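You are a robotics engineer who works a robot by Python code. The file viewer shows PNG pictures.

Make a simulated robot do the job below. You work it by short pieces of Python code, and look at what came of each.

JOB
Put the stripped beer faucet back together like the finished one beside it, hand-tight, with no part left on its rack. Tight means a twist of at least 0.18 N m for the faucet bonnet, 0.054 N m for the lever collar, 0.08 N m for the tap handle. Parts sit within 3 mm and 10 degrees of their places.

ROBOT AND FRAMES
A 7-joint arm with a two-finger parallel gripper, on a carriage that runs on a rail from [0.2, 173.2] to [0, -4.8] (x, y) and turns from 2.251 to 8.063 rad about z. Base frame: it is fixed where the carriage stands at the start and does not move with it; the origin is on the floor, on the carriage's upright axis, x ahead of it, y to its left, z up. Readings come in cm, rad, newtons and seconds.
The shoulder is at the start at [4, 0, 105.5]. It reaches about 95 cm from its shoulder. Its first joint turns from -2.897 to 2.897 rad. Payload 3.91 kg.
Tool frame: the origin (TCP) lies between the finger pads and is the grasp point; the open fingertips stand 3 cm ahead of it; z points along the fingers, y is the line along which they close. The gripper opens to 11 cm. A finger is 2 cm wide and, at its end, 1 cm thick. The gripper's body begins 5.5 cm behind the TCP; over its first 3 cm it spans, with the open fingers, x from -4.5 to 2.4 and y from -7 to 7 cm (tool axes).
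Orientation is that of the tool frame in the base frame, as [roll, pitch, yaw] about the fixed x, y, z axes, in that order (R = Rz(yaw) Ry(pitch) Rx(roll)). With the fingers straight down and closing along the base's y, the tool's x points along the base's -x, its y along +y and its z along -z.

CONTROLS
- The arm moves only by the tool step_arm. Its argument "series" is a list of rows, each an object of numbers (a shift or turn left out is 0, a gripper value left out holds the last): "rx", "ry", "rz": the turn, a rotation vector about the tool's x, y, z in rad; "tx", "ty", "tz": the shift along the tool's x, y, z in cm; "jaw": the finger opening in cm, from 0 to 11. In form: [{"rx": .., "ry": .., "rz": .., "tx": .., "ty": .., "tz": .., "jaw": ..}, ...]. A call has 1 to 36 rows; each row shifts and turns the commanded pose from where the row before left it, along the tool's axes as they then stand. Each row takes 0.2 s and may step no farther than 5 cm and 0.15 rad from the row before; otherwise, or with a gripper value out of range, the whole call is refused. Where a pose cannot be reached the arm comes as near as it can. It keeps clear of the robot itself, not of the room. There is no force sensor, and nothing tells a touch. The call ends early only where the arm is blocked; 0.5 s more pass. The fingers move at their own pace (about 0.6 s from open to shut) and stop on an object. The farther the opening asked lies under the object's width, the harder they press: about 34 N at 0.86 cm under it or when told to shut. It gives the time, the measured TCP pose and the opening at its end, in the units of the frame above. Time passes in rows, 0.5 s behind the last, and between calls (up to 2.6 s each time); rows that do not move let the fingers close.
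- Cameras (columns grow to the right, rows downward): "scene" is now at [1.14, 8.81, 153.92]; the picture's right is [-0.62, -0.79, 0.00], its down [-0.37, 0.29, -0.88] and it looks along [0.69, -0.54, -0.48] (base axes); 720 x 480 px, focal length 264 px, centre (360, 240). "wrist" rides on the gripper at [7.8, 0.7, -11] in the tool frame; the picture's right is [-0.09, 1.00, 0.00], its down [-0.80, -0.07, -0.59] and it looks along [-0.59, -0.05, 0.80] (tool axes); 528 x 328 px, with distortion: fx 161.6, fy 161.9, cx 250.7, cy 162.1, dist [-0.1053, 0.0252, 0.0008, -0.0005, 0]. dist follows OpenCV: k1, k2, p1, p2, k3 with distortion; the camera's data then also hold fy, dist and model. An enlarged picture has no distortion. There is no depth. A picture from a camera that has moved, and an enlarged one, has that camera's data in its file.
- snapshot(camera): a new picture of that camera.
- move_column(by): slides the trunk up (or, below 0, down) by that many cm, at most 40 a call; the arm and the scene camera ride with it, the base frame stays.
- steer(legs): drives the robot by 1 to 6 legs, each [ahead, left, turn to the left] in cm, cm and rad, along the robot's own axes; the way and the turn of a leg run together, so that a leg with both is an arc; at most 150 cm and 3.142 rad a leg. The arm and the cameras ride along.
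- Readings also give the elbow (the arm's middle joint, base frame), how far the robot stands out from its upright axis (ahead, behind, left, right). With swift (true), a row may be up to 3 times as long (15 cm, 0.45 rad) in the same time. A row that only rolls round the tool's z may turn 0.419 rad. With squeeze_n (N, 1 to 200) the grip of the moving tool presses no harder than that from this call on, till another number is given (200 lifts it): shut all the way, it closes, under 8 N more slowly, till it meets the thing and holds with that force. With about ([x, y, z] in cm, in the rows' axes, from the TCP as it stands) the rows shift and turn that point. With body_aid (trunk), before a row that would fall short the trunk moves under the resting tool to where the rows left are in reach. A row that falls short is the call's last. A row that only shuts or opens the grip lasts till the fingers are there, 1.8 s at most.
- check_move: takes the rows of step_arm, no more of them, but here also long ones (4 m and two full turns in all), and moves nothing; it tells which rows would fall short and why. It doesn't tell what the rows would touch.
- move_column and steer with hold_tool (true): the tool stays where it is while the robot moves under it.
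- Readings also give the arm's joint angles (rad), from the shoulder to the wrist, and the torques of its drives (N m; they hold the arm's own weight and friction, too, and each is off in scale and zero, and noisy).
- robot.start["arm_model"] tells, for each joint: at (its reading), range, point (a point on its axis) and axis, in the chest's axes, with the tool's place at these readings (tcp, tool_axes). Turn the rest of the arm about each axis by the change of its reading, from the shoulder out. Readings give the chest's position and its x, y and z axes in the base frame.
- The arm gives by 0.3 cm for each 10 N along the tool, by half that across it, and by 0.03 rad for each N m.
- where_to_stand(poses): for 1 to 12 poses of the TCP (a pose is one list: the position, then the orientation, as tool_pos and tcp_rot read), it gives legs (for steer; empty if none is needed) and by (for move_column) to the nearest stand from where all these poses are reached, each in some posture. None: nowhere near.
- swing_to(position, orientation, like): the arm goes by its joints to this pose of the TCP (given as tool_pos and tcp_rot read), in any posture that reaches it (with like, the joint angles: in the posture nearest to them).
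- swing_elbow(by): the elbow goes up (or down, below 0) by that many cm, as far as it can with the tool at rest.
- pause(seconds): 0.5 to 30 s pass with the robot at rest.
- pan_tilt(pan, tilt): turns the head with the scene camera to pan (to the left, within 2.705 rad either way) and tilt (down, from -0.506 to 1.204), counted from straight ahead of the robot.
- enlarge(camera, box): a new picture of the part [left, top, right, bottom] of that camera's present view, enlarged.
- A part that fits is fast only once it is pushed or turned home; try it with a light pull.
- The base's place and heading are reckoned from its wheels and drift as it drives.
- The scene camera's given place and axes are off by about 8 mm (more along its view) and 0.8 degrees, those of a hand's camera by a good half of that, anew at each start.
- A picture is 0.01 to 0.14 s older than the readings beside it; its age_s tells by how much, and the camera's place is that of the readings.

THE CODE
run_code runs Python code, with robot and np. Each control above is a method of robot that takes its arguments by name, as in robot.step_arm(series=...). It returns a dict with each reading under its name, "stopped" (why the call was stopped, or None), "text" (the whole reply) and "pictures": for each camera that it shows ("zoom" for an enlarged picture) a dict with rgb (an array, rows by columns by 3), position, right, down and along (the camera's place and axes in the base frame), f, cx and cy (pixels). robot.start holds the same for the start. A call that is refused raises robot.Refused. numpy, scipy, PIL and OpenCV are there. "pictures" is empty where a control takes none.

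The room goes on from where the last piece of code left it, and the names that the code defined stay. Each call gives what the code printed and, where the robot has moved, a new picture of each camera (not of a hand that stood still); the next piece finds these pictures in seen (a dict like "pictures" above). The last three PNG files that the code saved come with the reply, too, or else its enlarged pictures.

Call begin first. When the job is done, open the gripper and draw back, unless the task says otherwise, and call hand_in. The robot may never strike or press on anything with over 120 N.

Request:
begin()

```text
The code runs in /workdir/runs/start0.
t: 0.0
tool_pos: [11.25, -41.83, 120.9]
tcp_rot: [3.14, 0.001, -3.141]
finger_gap: 11.0
joint angles: [1.473, 0.068, 0.077, 1.658, -0.005, 1.415, -1.396]
joint torques: [-0.73, -9.21, -0.89, -4.33, 0.04, 0.07, -0.04]
elbow: [5.03, -6.34, 143.15]
trunk travel left (down, up): [-50.0, 9.0]
robot x, y, heading: [0.23, 0.06, -0.002]
stands out: [20.9, 20.9, 194.2, 48.9]
chest position: [0.07, 0.0, 105.52]
chest axes: [[1.0, 0.0, 0.0], [0.0, 1.0, 0.0], [0.0, 0.0, 1.0]]
head pan, tilt: [-0.665, 0.496]
at 0 s; pictures: scene, wrist
```

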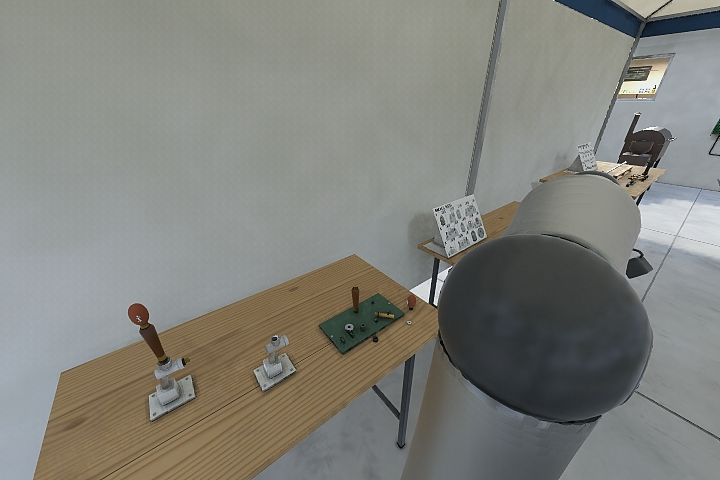

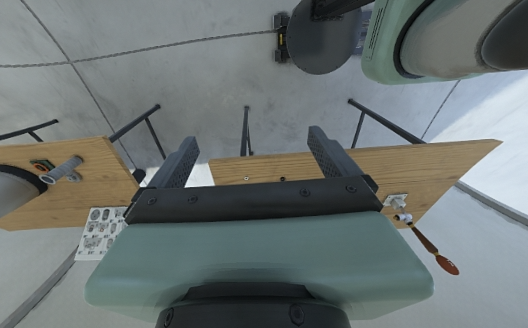

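```python
print(robot.start.keys())
print(robot.start['arm_model'])
for k,v in robot.start['pictures'].items():
    print(k,{a:b for a,b in v.items() if a!='rgb'})
r=robot.enlarge(camera='scene',box=[310,270,430,360])
r=robot.enlarge(camera='scene',box=[110,290,230,430])
r=robot.enlarge(camera='scene',box=[220,320,330,400])
```

```text
dict_keys(['stopped', 'text', 't', 'tool_pos', 'tcp_rot', 'finger_gap', 'joint angles', 'joint torques', 'elbow', 'trunk travel left (down, up)', 'robot x, y, heading', 'stands out', 'chest position', 'chest axes', 'head pan, tilt', 'pictures', 'arm_model'])
{'at': [1.47306, 0.06824, 0.07697, 1.65841, -0.00524, 1.41511, -1.39539], 'range': [[-2.86234, 2.86234], [-1.46608, 2.05949], [-2.56563, 2.56563], [0.03491, 2.56563], [-2.86234, 2.86234], [-2.00713, 2.00713], [-3.00197, 3.00197]], 'point': [[4.0, 0.0, -16.0], [4.0, 0.0, 0.0], [4.08, -0.77, 11.37], [4.91, -6.29, 37.65], [6.98, -18.08, 39.6], [11.2, -41.89, 35.81], [11.2, -41.89, 28.81]], 'axis': [[0.0, 0.0, -1.0], [0.9952, 0.0976, 0.0], [0.0067, -0.0679, 0.9977], [0.9848, 0.1737, 0.0052], [0.1724, -0.9728, -0.1551], [0.9847, 0.1745, 0.0], [0.0, 0.0, -1.0]], 'slides': [False, False, False, False, False, False, False], 'tcp': [11.2, -41.89, 15.31], 'tool_axes': [[-1.0, 0.0, 0.0], [0.0, 1.0, 0.0], [0.0, 0.0, -1.0]]}
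scene {'position': array([  1.14,   8.81, 153.92]), 'right': array([-0.6165, -0.7873,  0.    ]), 'down': array([-0.3743,  0.2931, -0.8798]), 'along': array([ 0.6927, -0.5424, -0.4754]), 'f': 264.3, 'cx': 360.0, 'cy': 240.0, 'age_s': 0.079}
wrist {'position': array([  3.3 , -41.22, 131.89]), 'right': array([ 8.89e-02,  9.96e-01, -5.00e-04]), 'down': array([ 0.8008, -0.0712,  0.5947]), 'along': array([ 0.5923, -0.0532, -0.8039]), 'f': 161.6, 'cx': 250.7, 'cy': 162.1, 'fy': 161.9, 'dist': array([-0.1053,  0.0252,  0.0008, -0.0005,  0.    ]), 'model': 'radial', 'age_s': 0.097}
at 0 s; pictures: 002_zoom.png, 003_zoom.png, 004_zoom.png
```

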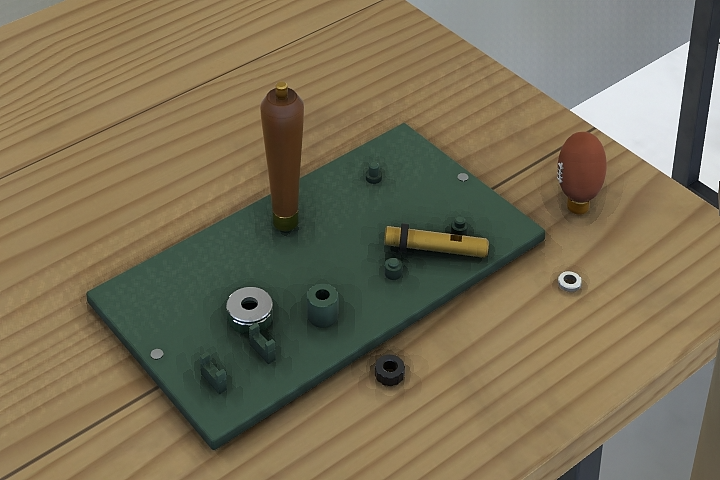

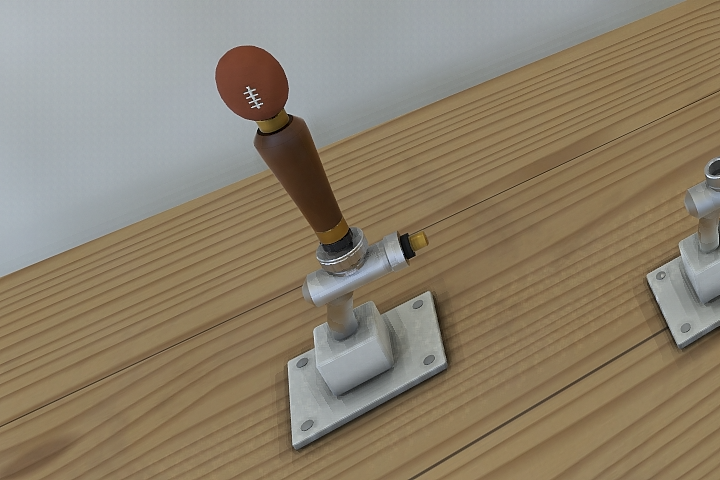

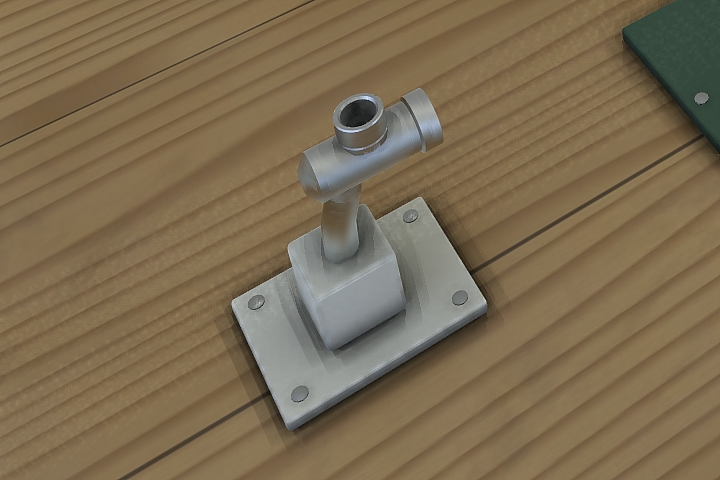

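```python
import cv2
from PIL import Image
from scipy.spatial.transform import Rotation as Rot
np.set_printoptions(precision=3,suppress=True,linewidth=160)
def ray(p,u,v):
    if 'dist' in p and p.get('dist') is not None and np.any(p['dist']):
        K=np.array([[p['f'],0,p['cx']],[0,p.get('fy',p['f']),p['cy']],[0,0,1.]])
        x,y=cv2.undistortPointsIter(np.array([[[u,v]]],float),K,np.array(p['dist'],float),None,None,(3,100,1e-9))[0,0]
    else:
        x,y=(u-p['cx'])/p['f'],(v-p['cy'])/p.get('fy',p['f'])
    d=np.array(p['right'])*x+np.array(p['down'])*y+np.array(p['along'])
    return np.array(p['position'],float),d/np.linalg.norm(d)
def onz(p,u,v,z):
    o,d=ray(p,u,v); return o+d*(z-o[2])/d[2]
def proj(p,X):
    X=np.atleast_2d(np.array(X,float))-p['position']
    c=np.stack([X@p['right'],X@p['down'],X@p['along']],1)
    if 'dist' in p and p.get('dist') is not None and np.any(p['dist']):
        K=np.array([[p['f'],0,p['cx']],[0,p.get('fy',p['f']),p['cy']],[0,0,1.]])
        return cv2.projectPoints(c,np.zeros(3),np.zeros(3),K,np.array(p['dist'],float))[0][:,0]
    return np.stack([c[:,0]/c[:,2]*p['f']+p['cx'],c[:,1]/c[:,2]*p.get('fy',p['f'])+p['cy']],1)
def tri(obs):
    A=np.zeros((3,3));b=np.zeros(3);L=[]
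    for p,u,v in obs:
        o,d=ray(p,u,v);M=np.eye(3)-np.outer(d,d);A+=M;b+=M@o;L.append((o,M))
    X=np.linalg.solve(A,b)
    return X,[round(float(np.linalg.norm(M@(X-o))),3) for o,M in L]
r=robot.enlarge(camera='scene',box=[30,230,450,480]); 
print({a:b for a,b in r['pictures']['zoom'].items() if a!='rgb'})
print(r['text'])
r=robot.enlarge(camera='scene',box=[410,180,510,270])
r=robot.enlarge(camera='wrist',box=[180,120,340,210])
```

```text
{'position': array([  1.14,   8.81, 153.92]), 'right': array([-0.617, -0.787,  0.   ]), 'down': array([-0.374,  0.293, -0.88 ]), 'along': array([ 0.693, -0.542, -0.475]), 'f': 453.0, 'cx': 565.7, 'cy': 68.6, 'age_s': 0.079}
1.71 times; it has an f, cx and cy of its own
at 0 s; pictures: 005_zoom.png, 006_zoom.png, 007_zoom.png
```

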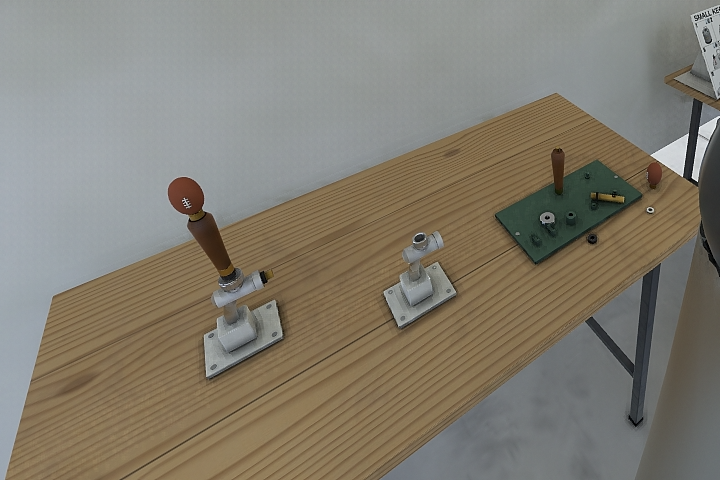

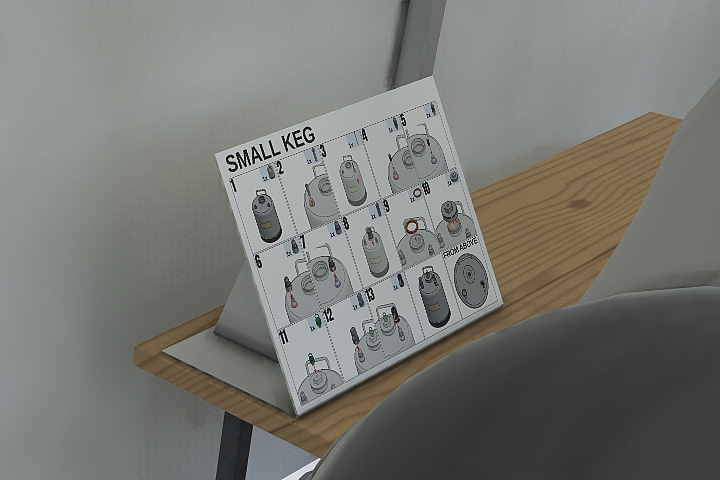

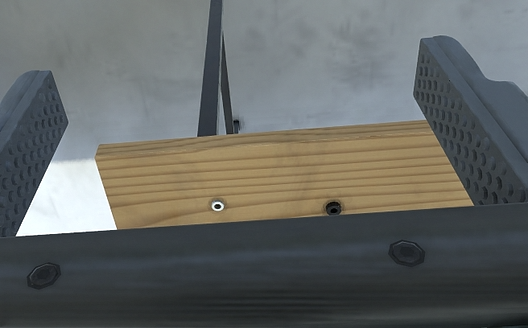

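```python
zw=r['pictures']['zoom']
zs=robot.enlarge(camera='scene',box=[310,270,430,360])['pictures']['zoom']
print({a:b for a,b in zw.items() if a!='rgb'})
print(tri([(zw,217.5,206),(zs,570,279)]))
print(tri([(zw,333.5,207),(zs,390,365)]))
S=robot.start['pictures']['scene']
for nm,uv in dict(fin=(171,398),strip=(275,373),rack=(361,324),c1=(355,255),c2=(62,372)).items():
    print(nm,onz(S,*uv,76))
```

```text
{'position': array([  3.3 , -41.22, 131.89]), 'right': array([ 0.089,  0.996, -0.001]), 'down': array([ 0.801, -0.071,  0.595]), 'along': array([ 0.592, -0.053, -0.804]), 'f': 514.6, 'cx': 231.4, 'cy': 154.6, 'age_s': 0.097}
(array([ 44.015, -46.37 ,  85.56 ]), [0.756, 0.756])
(array([ 45.927, -32.539,  85.288]), [0.546, 0.546])
fin [71.936 24.047 76.   ]
strip [60.77  -3.217 76.   ]
rack [ 60.111 -37.861  76.   ]
c1 [102.464 -66.965  76.   ]
c2 [103.427  50.689  76.   ]
at 0 s; pictures: 008_zoom.png
```

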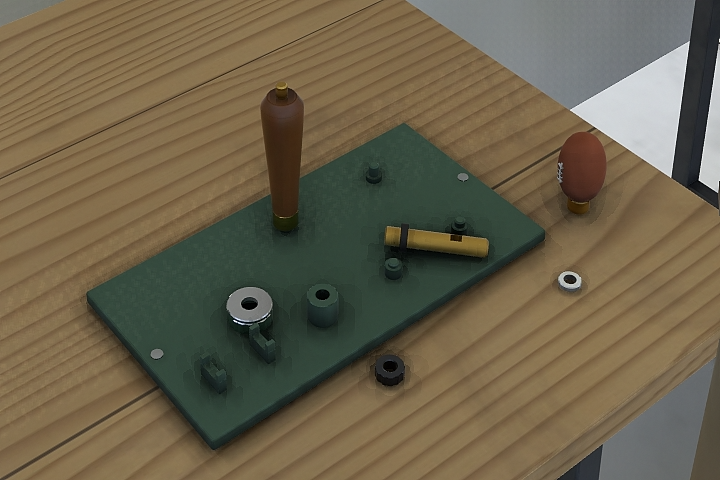

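```python
st={'r':robot.start}
def upd(r):
    st['r']=r; return r
def pose():
    r=st['r']; return np.array(r['tool_pos'],float), Rot.from_euler('xyz',r['tcp_rot']).as_matrix()
def Rdown(yaw=0.,tilt=0.):
    # yaw=0: tool x=-X, y=+Y, z=-Z ; tilt>0: fingers lean toward tool -x (forward, away from camera)
    return Rot.from_euler('z',yaw).as_matrix()@np.diag([-1.,1,-1])@Rot.from_euler('y',-tilt).as_matrix()
def rows_to(p0,R0,p1,R1,step=4.,astep=0.13,jaw=None):
    rv=Rot.from_matrix(R0.T@R1).as_rotvec()
    n=max(1,int(np.ceil(max(np.linalg.norm(p1-p0)/step,np.linalg.norm(rv)/astep))))
    rows=[];R=R0.copy();dR=Rot.from_rotvec(rv/n).as_matrix()
    for i in range(n):
        t=R.T@((p1-p0)/n)
        row=dict(tx=float(t[0]),ty=float(t[1]),tz=float(t[2]),rx=float(rv[0]/n),ry=float(rv[1]/n),rz=float(rv[2]/n))
        if jaw is not None: row['jaw']=float(jaw)
        rows.append(row);R=R@dR
    return rows
def show(r=None):
    r=r or st['r']
    print('pos',np.array(r['tool_pos']),'rot',np.array(r['tcp_rot']),'gap',r['finger_gap'],'q',np.array(r['joint angles']),'stop',r['stopped'])
def goto(p,R=None,step=4.,astep=0.13,jaw=None,quiet=False,**kw):
    p0,R0=pose(); p=np.array(p,float); R=R0 if R is None else R
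    rows=rows_to(p0,R0,p,R,step,astep,jaw)
    while rows:
        r=upd(robot.step_arm(series=rows[:36],**kw)); rows=rows[36:]
        if r['stopped']: print('STOP',r['text']); break
    if not quiet: show(r)
    return r
def chk(p,R=None):
    p0,R0=pose(); R=R0 if R is None else R
    return robot.check_move(series=rows_to(p0,R0,np.array(p,float),R)[:36])['text']
print(chk([52,-35,112],Rdown()))
print(chk([52,-35,120],Rdown()))
```

```text
every row is in reach
every row is in reach
at 0 s; pictures: scene, wrist
```

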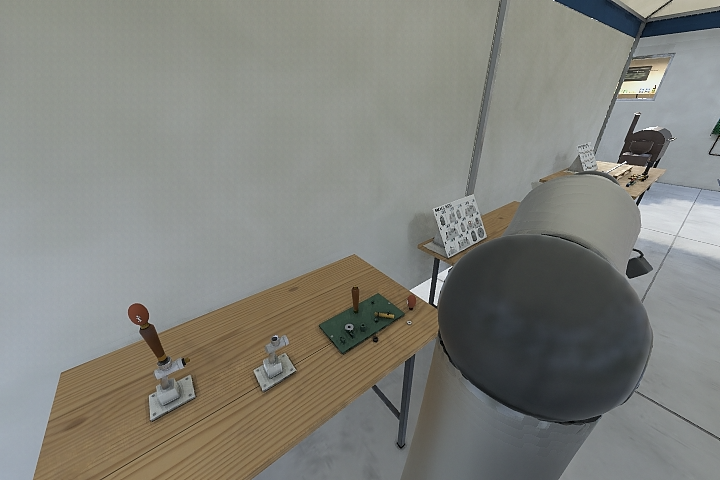

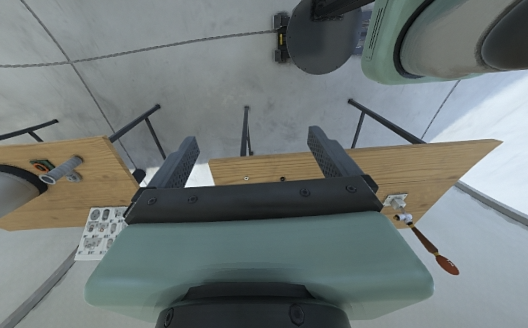

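```python
r=goto([55,-35,116],Rdown())
print(r['text'])
```

```text
pos [ 54.91 -35.09 115.82] rot [ 3.14  -0.001  3.141] gap 11.0 q [ 0.757  0.656  0.314  0.962 -0.19   1.55  -0.501] stop None
t: 2.9
tool_pos: [54.91, -35.09, 115.82]
tcp_rot: [3.14, -0.001, 3.141]
finger_gap: 11.0
joint angles: [0.757, 0.656, 0.314, 0.962, -0.19, 1.55, -0.501]
joint torques: [-0.54, -17.83, 1.13, -3.98, 0.16, 0.05, -0.1]
elbow: [23.79, -17.04, 133.41]
joints allow a turn about the tool's z of: [3.84, -2.793]
trunk travel left (down, up): [-50.0, 9.0]
robot x, y, heading: [0.23, 0.06, -0.002]
stands out: [60.3, 20.9, 194.2, 42.0]
chest position: [0.04, 0.0, 105.56]
chest axes: [[1.0, -0.0001, 0.0003], [0.0001, 1.0, 0.0], [-0.0003, 0.0, 1.0]]
head pan, tilt: [-0.665, 0.496]
at 3 s; pictures: scene, wrist
```

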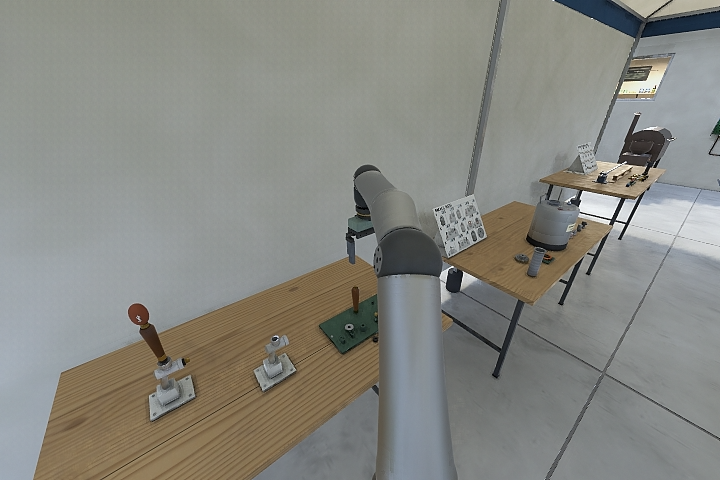

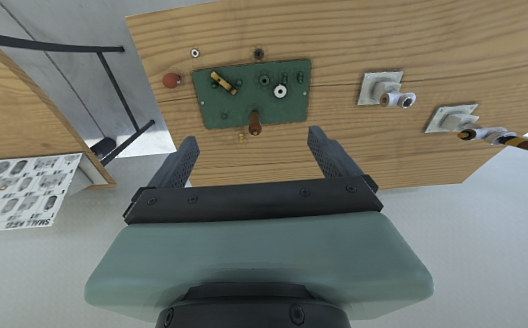

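```python
def zoom(cam,box):
    return robot.enlarge(camera=cam,box=[int(round(b)) for b in box])['pictures']['zoom']
A1=zoom('wrist',[155,35,325,150])
A2=zoom('wrist',[210,100,290,150])
A3=zoom('wrist',[350,55,528,165])
```

```text
at 3 s; pictures: 014_zoom.png, 015_zoom.png, 016_zoom.png
```

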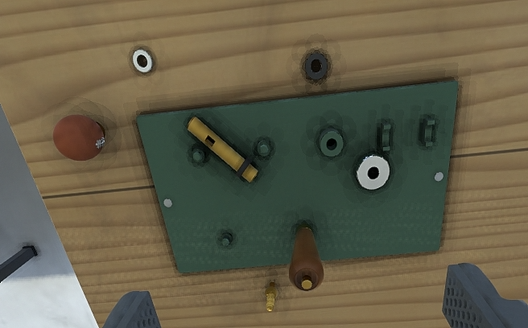

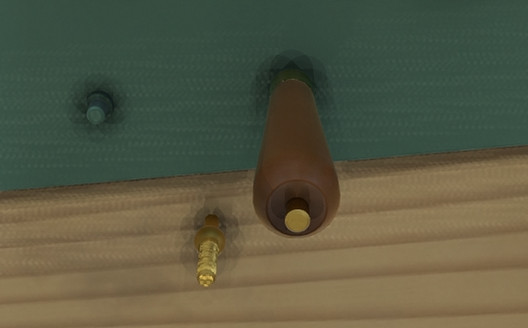

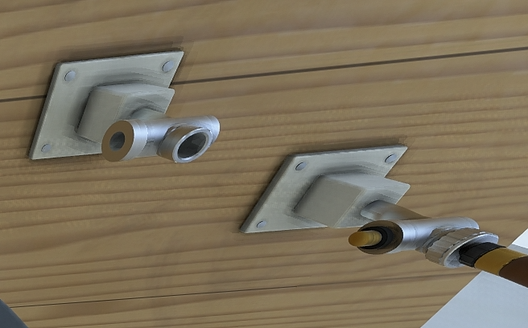

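```python
views=[]
def grab(name,boxes=()):
    r=robot.snapshot(camera='wrist')
    p,R=pose()
    v=dict(name=name,p=p,R=R,full=r['pictures']['wrist'],z=[zoom('wrist',b) for b in boxes],q=np.array(st['r']['joint angles']))
    views.append(v); return v
TILES=[[60,0,260,124],[240,0,440,124],[160,70,340,182]]
v=grab('a',TILES)
v['z']+= [A1,A2,A3]
goto([60,-35,106],Rdown())
v=grab('b',TILES)
```

```text
pos [ 59.97 -35.27 106.14] rot [ 3.14   0.001 -3.141] gap 11.0 q [ 0.691  0.822  0.288  0.937 -0.213  1.407 -0.457] stop None
at 4 s; pictures: scene, wrist, 023_zoom.png, 024_zoom.png, 025_zoom.png
```

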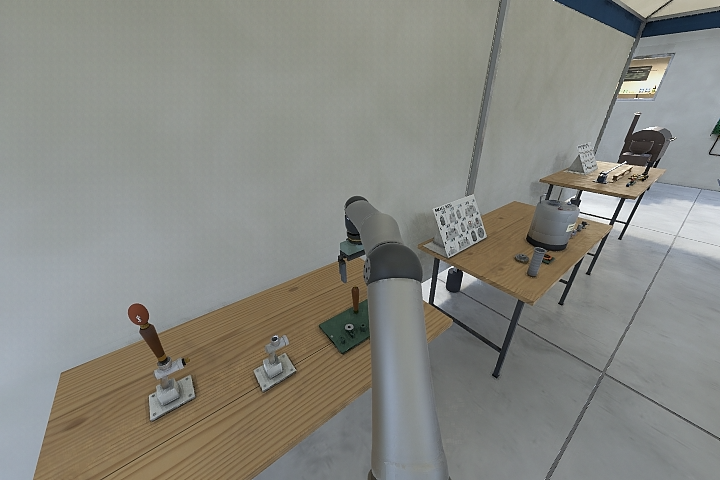

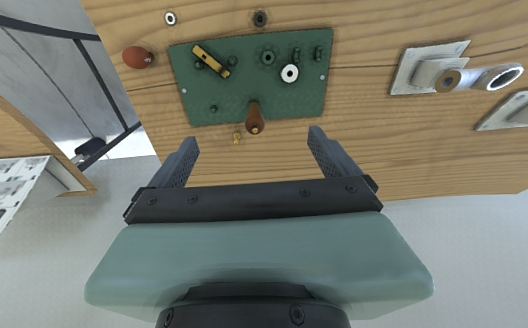

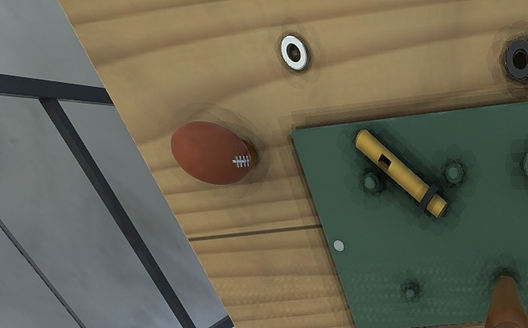

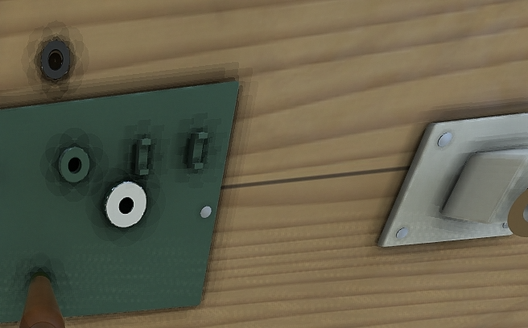

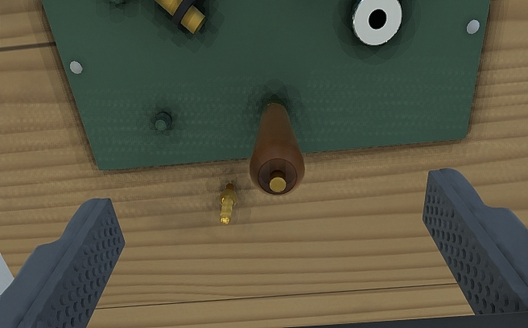

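```python
def Rd(yaw=0,tilt=0,roll=0):
    return Rdown(yaw,tilt)@Rot.from_euler('x',roll).as_matrix()
for nm,p,R in [('c',[54,-28,108],Rd(0,0)),('d',[52,-42,108],Rd(0,0)),('e',[55,-35,108],Rd(0.9,0)),('f',[55,-35,108],Rd(-0.9,0)),('g',[50,-35,108],Rd(0,0.45)),('h',[55,-35,108],Rd(0,-0.35))]:
    goto(p,R); v=grab(nm,TILES)
ims=[v['full']['rgb'] for v in views[-6:]]
Image.fromarray(np.vstack([np.hstack(ims[0:2]),np.hstack(ims[2:4]),np.hstack(ims[4:6])])).save('m.png')
```

```text
pos [ 54.2  -28.05 107.94] rot [-3.141  0.003 -3.141] gap 11.0 q [ 0.738  0.541  0.347  1.386 -0.187  1.246 -0.377] stop None
pos [ 51.82 -41.55 107.99] rot [-3.138 -0.006 -3.139] gap 11.0 q [ 0.866  0.719  0.288  1.073 -0.199  1.377 -0.607] stop None
pos [ 55.1  -35.05 108.07] rot [ 3.141 -0.005 -2.244] gap 11.0 q [ 0.878  0.696  0.501  1.157 -0.323  1.361 -1.309] stop None
pos [ 55.06 -35.06 107.9 ] rot [3.132 0.    2.235] gap 11.0 q [ 0.689  0.653  0.148  1.164 -0.082  1.326  0.353] stop None
pos [ 50.16 -34.98 107.83] rot [-3.139  0.45  -3.134] gap 11.0 q [ 1.127  0.405  0.483  1.679  0.15   0.757 -0.808] stop None
pos [ 54.75 -35.07 108.26] rot [ 3.137 -0.347  3.139] gap 11.0 q [ 0.635  0.876  0.223  0.799 -0.328  1.792 -0.482] stop None
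at 16 s; pictures: scene, wrist, m.png
```

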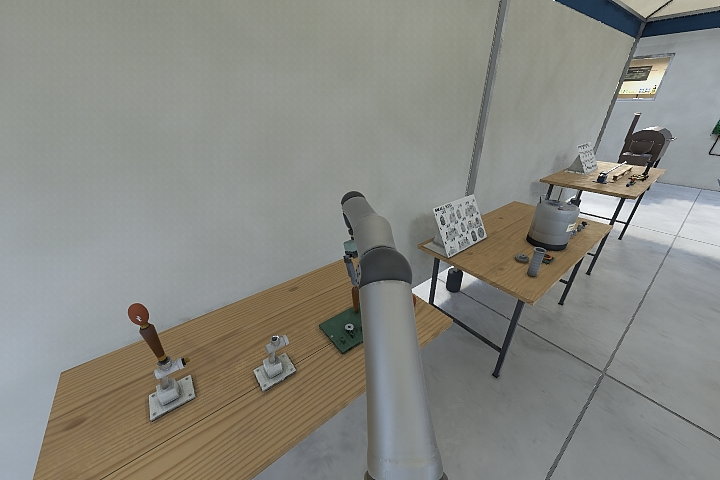

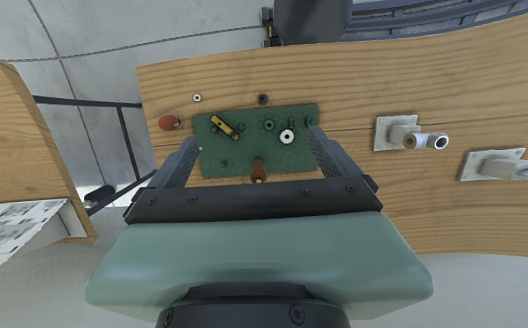

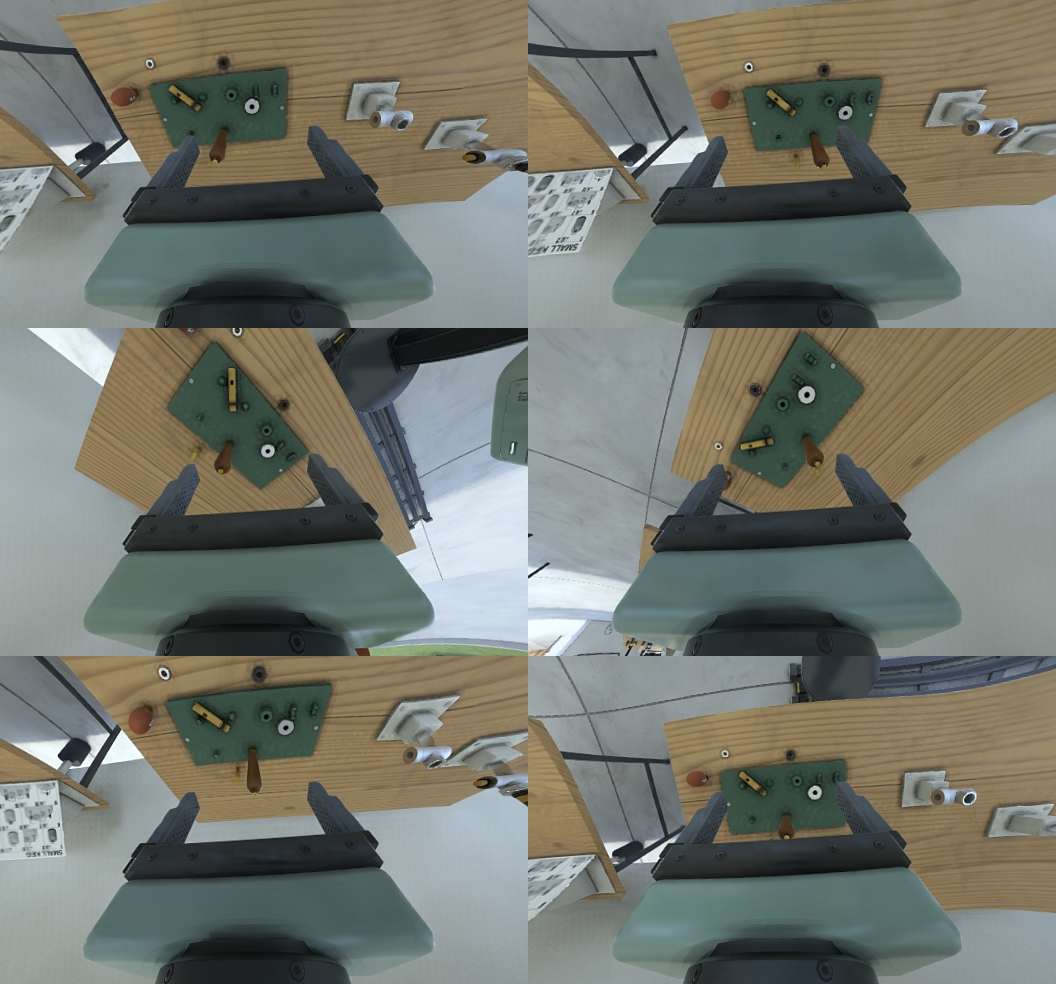

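```python
def camtool(v):
    f=v['full'];Rc=np.stack([f['right'],f['down'],f['along']],1)
    return v['R'].T@(f['position']-v['p']), v['R'].T@Rc
ts=[camtool(v) for v in views]
t_nom=np.mean([t[0] for t in ts],0); R_nom=Rot.from_matrix([t[1] for t in ts]).mean().as_matrix()
print(t_nom,R_nom, np.std([t[0] for t in ts],0))
HE={'t':t_nom.copy(),'R':R_nom.copy(),'fs':1.0}
def cal(pic,p,R):
    q=dict(pic);Rc=R@HE['R'];q['position']=p+R@HE['t'];q['right'],q['down'],q['along']=Rc[:,0],Rc[:,1],Rc[:,2]
    q['f']=pic['f']*HE['fs']
    if 'fy' in pic: q['fy']=pic['fy']*HE['fs']
    return q
def ortho(pic,c,half,res=0.02,ax=((0,-1,0),(-1,0,0))):
    n=int(2*half/res);g=(np.arange(n)-(n-1)/2)*res
    U,V=np.meshgrid(g,g)
    X=np.array(c,float)+U.reshape(-1,1)*np.array(ax[0],float)+V.reshape(-1,1)*np.array(ax[1],float)
    uv=proj(pic,X).reshape(n,n,2).astype(np.float32)-PO
    im=cv2.remap(pic['rgb'],uv[...,0],uv[...,1],cv2.INTER_CUBIC,borderValue=0)
    return im,X.reshape(n,n,3)
PO=np.float32(0.0)
for z in views[1]['z']: print({a:b for a,b in z.items() if a in('f','cx','cy')},z['rgb'].shape)
b=views[1];a=views[0]
pts={'washer':tri([(b['z'][0],293,53),(A1,142,61)]),
 'bonnet':tri([(b['z'][1],126,205),(A1,373,173)]),
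 's1':tri([(b['z'][0],339,245),(A1,168,203)]),
 's2':tri([(b['z'][1],206,212),(A1,439,177)]),
 'collar':tri([(b['z'][1],55,59),(A1,316,65)]),
 'stud':tri([(b['z'][2],278,185),(A1,306,284)]),
 'lever':tri([(b['z'][2],224,220),(A2,206,281)]),
}
for k,x in pts.items(): print(k,x)
```

```text
[  7.856   0.735 -10.988] [[-0.088 -0.801 -0.592]
 [ 0.996 -0.071 -0.053]
 [ 0.    -0.595  0.804]] [0.076 0.071 0.075]
{'f': 371.2, 'cx': 497.6, 'cy': 416.2} (328, 528, 3)
{'f': 370.5, 'cx': 32.8, 'cy': 416.0} (328, 528, 3)
{'f': 443.6, 'cx': 265.7, 'cy': 270.9} (328, 528, 3)
washer (array([ 46.512, -47.083,  84.054]), [0.011, 0.011])
bonnet (array([ 56.443, -28.05 ,  86.517]), [0.024, 0.024])
s1 (array([ 57.743, -47.673,  85.022]), [0.036, 0.036])
s2 (array([ 57.678, -21.614,  85.022]), [0.042, 0.042])
collar (array([ 48.069, -32.625,  84.25 ]), [0.019, 0.019])
stud (array([ 61.427, -34.697,  97.705]), [0.025, 0.025])
lever (array([ 67.565, -38.698,  89.965]), [0.083, 0.083])
at 16 s; pictures: none, as the robot has not moved
```

```python
for t in ts: print(t[0], Rot.from_matrix(R_nom.T@t[1]).as_rotvec())
r=robot.snapshot(camera='wrist'); print(r.keys(), r['text'], r['pictures']['wrist']['position'])
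for i in range(3):
    r=upd(robot.pause(seconds=0.5)); show(r)
    w=robot.snapshot(camera='wrist')['pictures']['wrist']; p,R=pose(); print(w['position'],R.T@(w['position']-p), w['along'])
r=upd(robot.step_arm(series=[dict(tx=0)])); show(r); w=r['pictures']['wrist'];p,R=pose(); print(w['position'],R.T@(w['position']-p), w['along'])
r=upd(robot.step_arm(series=[dict(tx=0)])); show(r); w=r['pictures']['wrist'];p,R=pose(); print(w['position'],R.T@(w['position']-p), w['along'])
```

```text
[  7.792   0.793 -11.081] [ 0.002 -0.001 -0.   ]
[  7.779   0.832 -10.876] [ 0.    -0.001 -0.001]
[  7.897   0.698 -11.004] [ 0.    -0.001  0.   ]
[  7.724   0.691 -10.916] [-0.     0.     0.003]
[  7.875   0.703 -10.92 ] [-0.003 -0.001 -0.001]
[  7.917   0.603 -11.105] [-0.     0.002 -0.001]
[  7.936   0.752 -10.988] [0.001 0.001 0.   ]
[  7.932   0.811 -11.016] [ 0.    -0.    -0.001]
dict_keys(['stopped', 'text', 'taken', 'pictures']) taken [ 51.04 -34.3  121.32]
pos [ 54.84 -35.05 108.04] rot [ 3.137 -0.347  3.14 ] gap 11.0 q [ 0.635  0.874  0.223  0.799 -0.328  1.791 -0.482] stop None
[ 51.16 -34.39 121.25] [  7.954   0.705 -11.168] [ 0.284 -0.05  -0.958]
pos [ 54.85 -35.05 108.05] rot [ 3.137 -0.345  3.14 ] gap 11.0 q [ 0.635  0.874  0.223  0.799 -0.328  1.791 -0.482] stop None
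[ 51.16 -34.39 121.25] [  7.938   0.705 -11.171] [ 0.284 -0.05  -0.958]
pos [ 54.85 -35.05 108.05] rot [ 3.137 -0.345  3.14 ] gap 11.0 q [ 0.635  0.874  0.223  0.799 -0.328  1.791 -0.482] stop None
[ 51.16 -34.39 121.25] [  7.938   0.705 -11.171] [ 0.284 -0.05  -0.958]
pos [ 54.85 -35.15 108.3 ] rot [ 3.137 -0.345  3.14 ] gap 11.0 q [ 0.637  0.874  0.223  0.798 -0.328  1.792 -0.483] stop None
Traceback (most recent call last):
  File "code10", line 7, in <module>
    r=upd(robot.step_arm(series=[dict(tx=0)])); show(r); w=r['pictures']['wrist'];p,R=pose(); print(w['position'],R.T@(w['position']-p), w['along'])
                                                           ~~~~~~~~~~~~~^^^^^^^^^
KeyError: 'wrist'
at 18 s; pictures: scene, wrist
```

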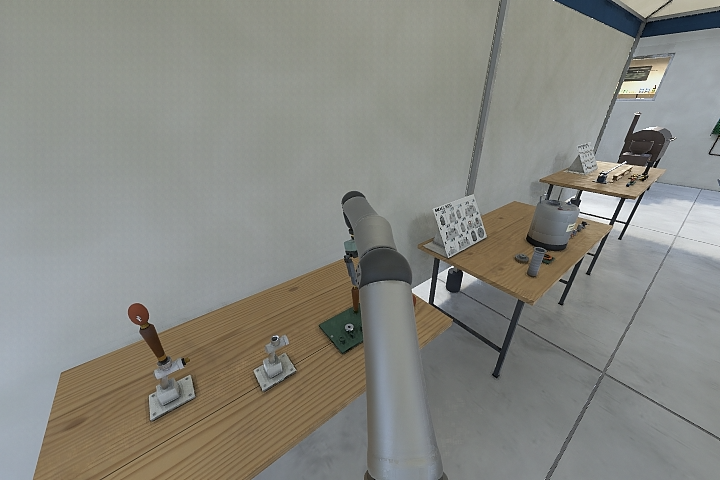

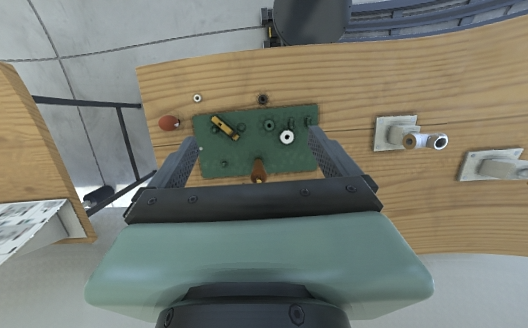

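```python
from scipy.optimize import least_squares
from scipy import ndimage as ndi
def inpic(pic,X,m=12):
    u,v=proj(pic,X)[0];h,w=pic['rgb'].shape[:2]
    return m<u<w-m and m<v<h-m and (np.array(X)-pic['position'])@pic['along']>0
def blob(pic,X,half,kind):
    im,G=ortho(pic,X,half,0.02)
    f=im.astype(float)
    s=f[...,2]
    c=s.shape[0]//2
    bg=np.median(np.r_[s[0],s[-1],s[:,0],s[:,-1]]);fg=np.percentile(s,96 if kind!='bonnet' else 80)
    m=s>(bg+fg)/2
    l,n=ndi.label(m)
    if n==0: return None,im
    k=np.argmax(ndi.sum(m,l,range(1,n+1)))+1; m=l==k
    mf=ndi.binary_fill_holes(m)
    if kind in('bonnet','washer'):
        h=mf&~m
        if kind=='bonnet':
            l,n=ndi.label(h)
            if n==0: return None,im
            mf=l==(np.argmax(ndi.sum(h,l,range(1,n+1)))+1)
    C=G[mf].mean(0); rad=np.sqrt(mf.sum()/np.pi)*0.02
    im=im.copy(); im[mf^ndi.binary_erosion(mf)]=(255,0,0)
    return (C,rad),im
feat={k:pts[k][0].copy() for k in('washer','bonnet','s1','s2')}
obs=[];th=[]
for i,v in enumerate(views):
    row=[]
    for k,X in feat.items():
        zs=[z for z in v['z'] if inpic(z,X,18)]
        if not zs: row.append(np.zeros((100,100,3),np.uint8));continue
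        z=max(zs,key=lambda z:z['f'])
        res,im=blob(z,X,{'bonnet':2.0,'washer':1.4}.get(k,0.9),k)
        row.append(cv2.resize(im,(100,100)))
        if res: obs.append((i,k,z,proj(z,res[0])[0],res[1])); print(i,k,res[0]-X,round(res[1],3))
    th.append(np.vstack(row))
Image.fromarray(np.hstack(th)).save('m.png')
```

```text
0 washer [-0.032  0.003  0.   ] 0.752
0 bonnet [-0.007  0.014 -0.   ] 0.53
0 s1 [ 0.005 -0.082 -0.   ] 0.388
0 s2 [-0.032 -0.028 -0.   ] 0.383
1 washer [-0.037  0.016  0.   ] 0.754
1 bonnet [ 0.012 -0.033 -0.   ] 0.531
1 s1 [ 0.007 -0.039 -0.   ] 0.385
1 s2 [-0.055 -0.061 -0.   ] 0.386
2 washer [ 0.033 -0.111  0.   ] 0.751
2 bonnet [ 0.006 -0.013 -0.   ] 0.531
2 s1 [ 0.038 -0.114 -0.   ] 0.382
2 s2 [ 0.002 -0.121 -0.   ] 0.392
3 washer [-0.013  0.152  0.   ] 0.747
3 bonnet [-0.051 -0.011 -0.   ] 0.532
3 s1 [-0.026  0.03  -0.   ] 0.383
3 s2 [-0.062 -0.006 -0.   ] 0.398
4 bonnet [ 0.046 -0.347 -0.   ] 0.53
4 s1 [ 0.073 -0.268 -0.   ] 0.385
4 s2 [-0.008 -0.36  -0.   ] 0.389
5 washer [0.093 0.11  0.   ] 0.751
5 bonnet [0.166 0.142 0.   ] 0.526
5 s1 [ 0.108  0.063 -0.   ] 0.381
5 s2 [ 0.154  0.041 -0.   ] 0.38
6 washer [0.152 0.091 0.   ] 0.754
6 bonnet [-0.224 -0.071  0.   ] 0.528
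6 s1 [-0.01   0.079 -0.   ] 0.378
6 s2 [-0.132 -0.154 -0.   ] 0.38
7 washer [-0.303  0.178  0.   ] 0.752
7 bonnet [-0.218  0.184 -0.   ] 0.532
7 s1 [-0.256  0.121 -0.   ] 0.39
7 s2 [0.17  0.792 0.   ] 0.162
at 18 s; pictures: m.png
```

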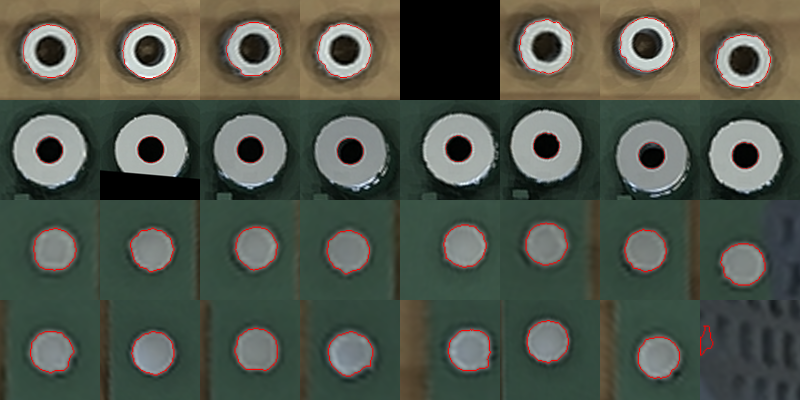

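```python
obs=[o for o in obs if not(o[0]==7 and o[1]=='s2')]
def fullR(v):
    f=v['full'];Rc=np.stack([f['right'],f['down'],f['along']],1);return Rot.from_matrix(Rc).as_matrix()
keys=list(feat)
def campose(v,x,mode):
    if mode=='cam': Rc=fullR(v);pc=v['full']['position']
    else: Rc=v['R']@R_nom;pc=v['p']+v['R']@t_nom
    return pc+Rc@x[:3],Rc@Rot.from_rotvec(x[3:6]).as_matrix()
def resid(x,mode,fs=False):
    out=[]
    for i,k,z,uv,_ in obs:
        pc,Rc=campose(views[i],x,mode);X=x[7+3*keys.index(k):][:3]
        c=Rc.T@(X-pc);f=z['f']*(1+x[6]*fs)
        out+=list((c[:2]/c[2]-(uv-[z['cx'],z['cy']])/f)*c[2])
    out.append(x[6]*0.01)
    return np.array(out)
for mode in('cam','tool'):
  for fs in (False,True):
    s=least_squares(resid,np.r_[np.zeros(7),np.concatenate([feat[k] for k in keys])],args=(mode,fs))
    print(mode,fs,s.x[:7].round(4),'rms',np.sqrt(np.mean(s.fun**2)));print(s.x[7:].reshape(-1,3))
    if mode=='cam' and not fs: sol=s
print(sol.fun[:-1].reshape(-1,2).T)
J=sol.jac;print(np.sqrt(np.diag(np.linalg.pinv(J.T@J)))*0.03)
```

```text
cam False [-0.014  0.32  -0.038 -0.001 -0.004  0.005  0.   ] rms 0.06462396425733463
[[ 46.648 -46.93   84.696]
 [ 56.759 -28.112  86.431]
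 [ 57.846 -47.773  85.345]
 [ 57.976 -21.777  85.157]]
cam True [-0.019  0.388 -0.19   0.002 -0.004  0.005  0.007] rms 0.06352304775598132
[[ 46.65  -46.937  84.663]
 [ 56.773 -28.124  86.434]
 [ 57.856 -47.759  85.334]
 [ 58.002 -21.786  85.134]]
tool False [-0.079  0.59  -0.082  0.004 -0.008  0.013  0.   ] rms 0.04086541784186265
[[ 46.571 -46.958  84.863]
 [ 56.837 -28.233  86.646]
 [ 57.761 -47.892  85.474]
 [ 58.063 -21.924  85.455]]
tool True [-0.082  0.621 -0.152  0.005 -0.008  0.013  0.003] rms 0.04049723034528526
[[ 46.572 -46.962  84.847]
 [ 56.843 -28.239  86.647]
 [ 57.766 -47.885  85.469]
 [ 58.075 -21.928  85.445]]
[[ 0.074 -0.006  0.063 -0.034 -0.039 -0.015 -0.032 -0.053  0.069  0.072  0.072  0.069 -0.011 -0.028 -0.017 -0.055  0.086  0.087  0.047  0.015  0.019  0.052
   0.019 -0.056 -0.018 -0.074 -0.044 -0.057 -0.121 -0.082]
 [-0.023 -0.04  -0.053 -0.02  -0.095 -0.029 -0.054  0.017 -0.03  -0.036 -0.03  -0.021 -0.039 -0.074 -0.036 -0.036 -0.011 -0.048  0.003 -0.019 -0.066 -0.028
  -0.074  0.054  0.109  0.097  0.094  0.159  0.169  0.162]]
[0.052 0.06  0.036 0.002 0.001 0.001 3.    0.022 0.029 0.051 0.021 0.019 0.056 0.024 0.028 0.056 0.025 0.028 0.059]
at 18 s; pictures: none, as the robot has not moved
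```

```python
zs2=zoom('scene',[110,290,230,430]);zs3=zoom('scene',[220,320,330,400])
print('neck',tri([(A3,191,145),(zs3,358,111)]))
print('fin brass tip',tri([(A3,353,239),(zs2,425,238)]))
goto([54,-20,116],Rd())
goto([57,-3,112],Rd())
v=grab('i',[[180,20,340,120],[330,60,528,185]])
```

```text
neck (array([56.936, -3.967, 95.601]), [0.946, 0.946])
fin brass tip (array([66.832, 16.037, 93.141]), [1.041, 1.041])
pos [ 53.86 -19.82 115.72] rot [-3.137 -0.001 -3.139] gap 11.0 q [ 0.634  0.398  0.363  1.381 -0.145  1.389 -0.274] stop None
pos [ 57.17  -2.99 111.97] rot [-3.136 -0.003 -3.139] gap 11.0 q [ 0.351  0.408  0.41   1.48  -0.171  1.292  0.072] stop None
at 22 s; pictures: scene, wrist, 068_zoom.png, 072_zoom.png, 073_zoom.png
```

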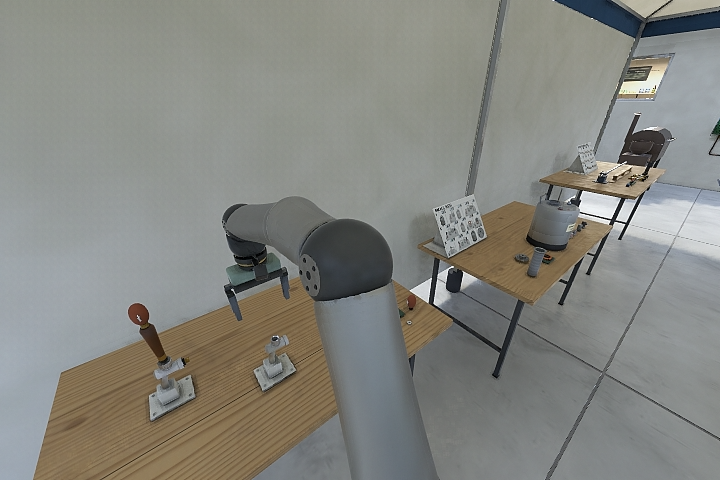

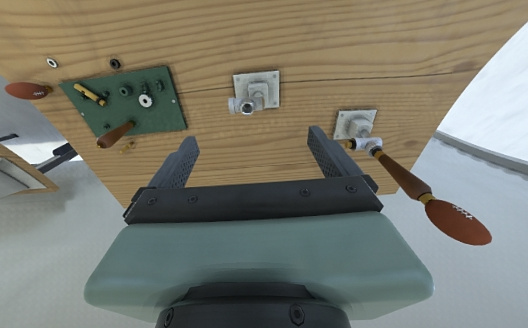

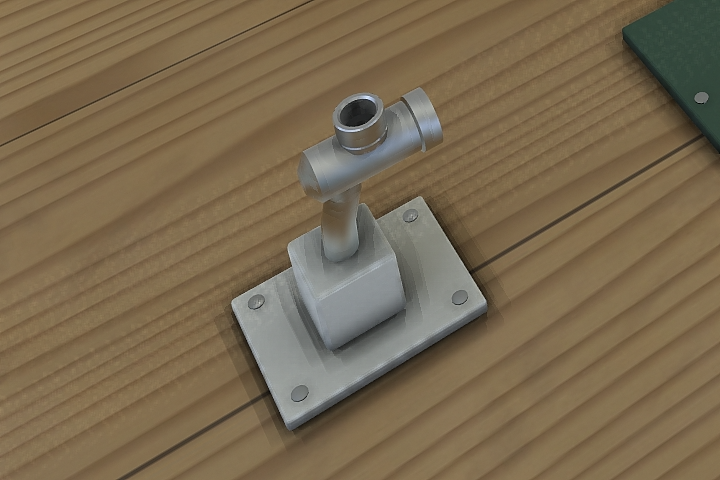

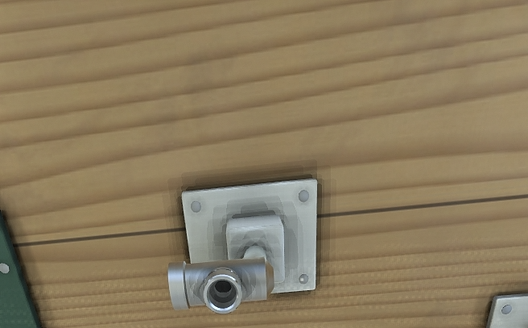

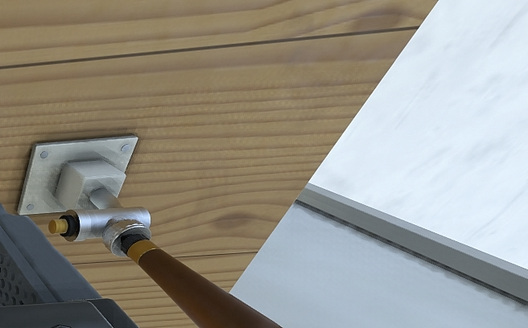

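```python
x=least_squares(resid,np.r_[np.zeros(7),np.concatenate([feat[k] for k in keys])],args=('tool',False)).x
HE['t']=t_nom+R_nom@x[:3];HE['R']=R_nom@Rot.from_rotvec(x[3:6]).as_matrix()
print(HE)
def C(v,j=None):
    return cal(v['full'] if j is None else v['z'][j],v['p'],v['R'])
v=views[-1]
print('neck',tri([(cal(A3,views[0]['p'],views[0]['R']),191,145),(C(v,0),222,292)]))
print('tip',tri([(cal(A3,views[0]['p'],views[0]['R']),353,239),(C(v,1),52,227)]))
print('football',tri([(C(views[7]),528,170),(C(v),458,220)]))
print(chk([50,-3,106],Rd(0,1.0)))
print(chk([48,-3,102],Rd(0,1.0)))
```

```text
{'t': array([  7.44 ,   0.619, -11.405]), 'R': array([[-0.103, -0.802, -0.588],
       [ 0.995, -0.084, -0.061],
       [-0.001, -0.592,  0.806]]), 'fs': 1.0}
neck (array([58.195, -3.962, 96.54 ]), [0.176, 0.176])
tip (array([68.73 , 16.425, 93.828]), [0.119, 0.119])
football (array([ 58.422,   1.07 , 112.01 ]), [9.455, 9.455])
every row is in reach
would fall short: row 8 (row 8: joint 4 at its end (1 is at the shoulder); short by 0.4 cm and 0.017 rad; the last pose is in reach with the trunk moved by -5.0 cm; with body_aid the robot looks for a place from which the rows are in reach)
at 22 s; pictures: scene, wrist
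```

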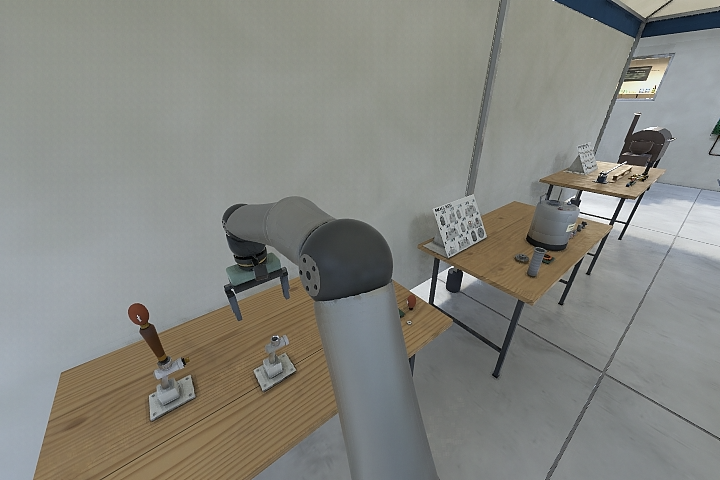

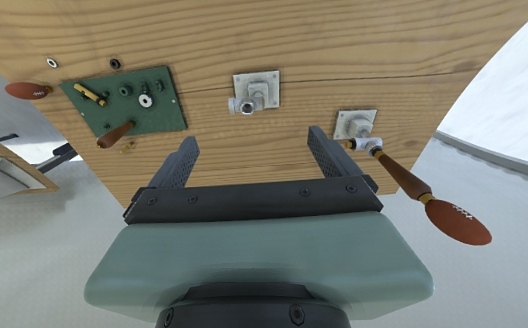

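```python
def zat(X,w,name=None):
    # zoom of wrist camera about 3D point X, w = box width in px
    p,R=pose(); f=cal(views[0]['full'],p,R); u,vv=proj(f,X)[0]; h=w*328/528
    u=np.clip(u,w/2,528-w/2);vv=np.clip(vv,h/2,328-h/2)
    return [u-w/2,vv-h/2,u+w/2,vv+h/2]
goto([55,-3,103],Rd(0,0.9))
v=grab('j',[zat([58,-3,94],110),zat([58,-3,90],180)])
```

```text
pos [ 54.78  -3.14 103.29] rot [3.134 0.901 3.134] gap 11.0 q [ 0.33   0.176  0.257  2.323 -0.138 -0.251  0.056] stop None
at 24 s; pictures: scene, wrist, 080_zoom.png, 081_zoom.png
```

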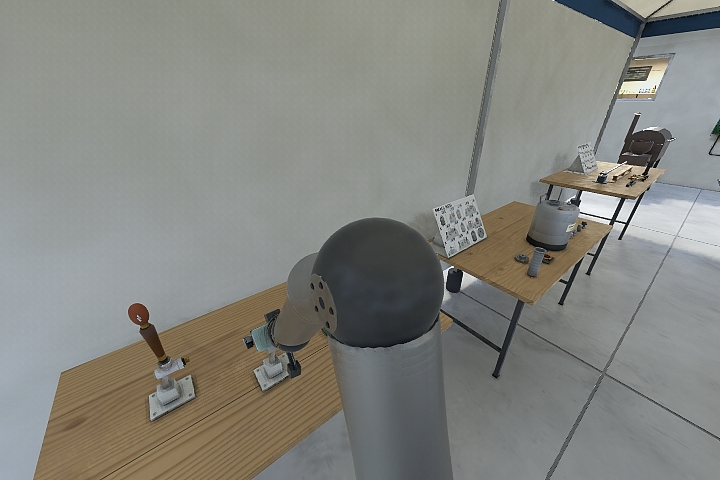

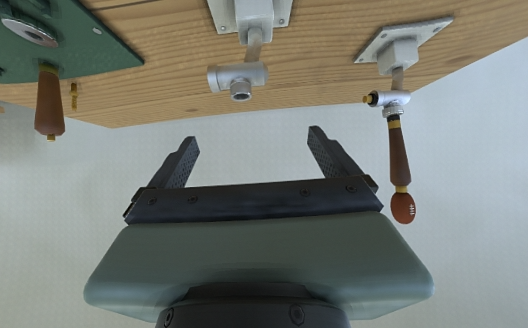

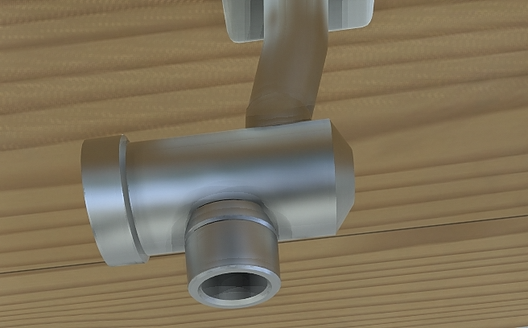

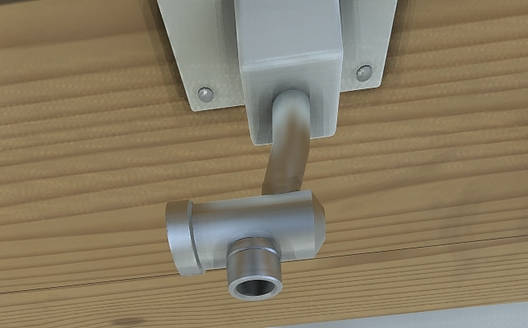

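```python
v['z']+=[zoom('wrist',[50,70,100,120])]
goto([55,20,103],Rd(0,0.9))
v=grab('k',[zat([68.7,21,96],90),zat([68.7,21,102],150),zat([68.7,21,92],160)])
```

```text
pos [ 55.3   20.28 103.08] rot [3.14  0.898 3.136] gap 11.0 q [-0.583  0.29  -0.068  2.147  1.295 -0.401 -0.911] stop None
at 25 s; pictures: scene, wrist, 086_zoom.png, 087_zoom.png, 088_zoom.png
```

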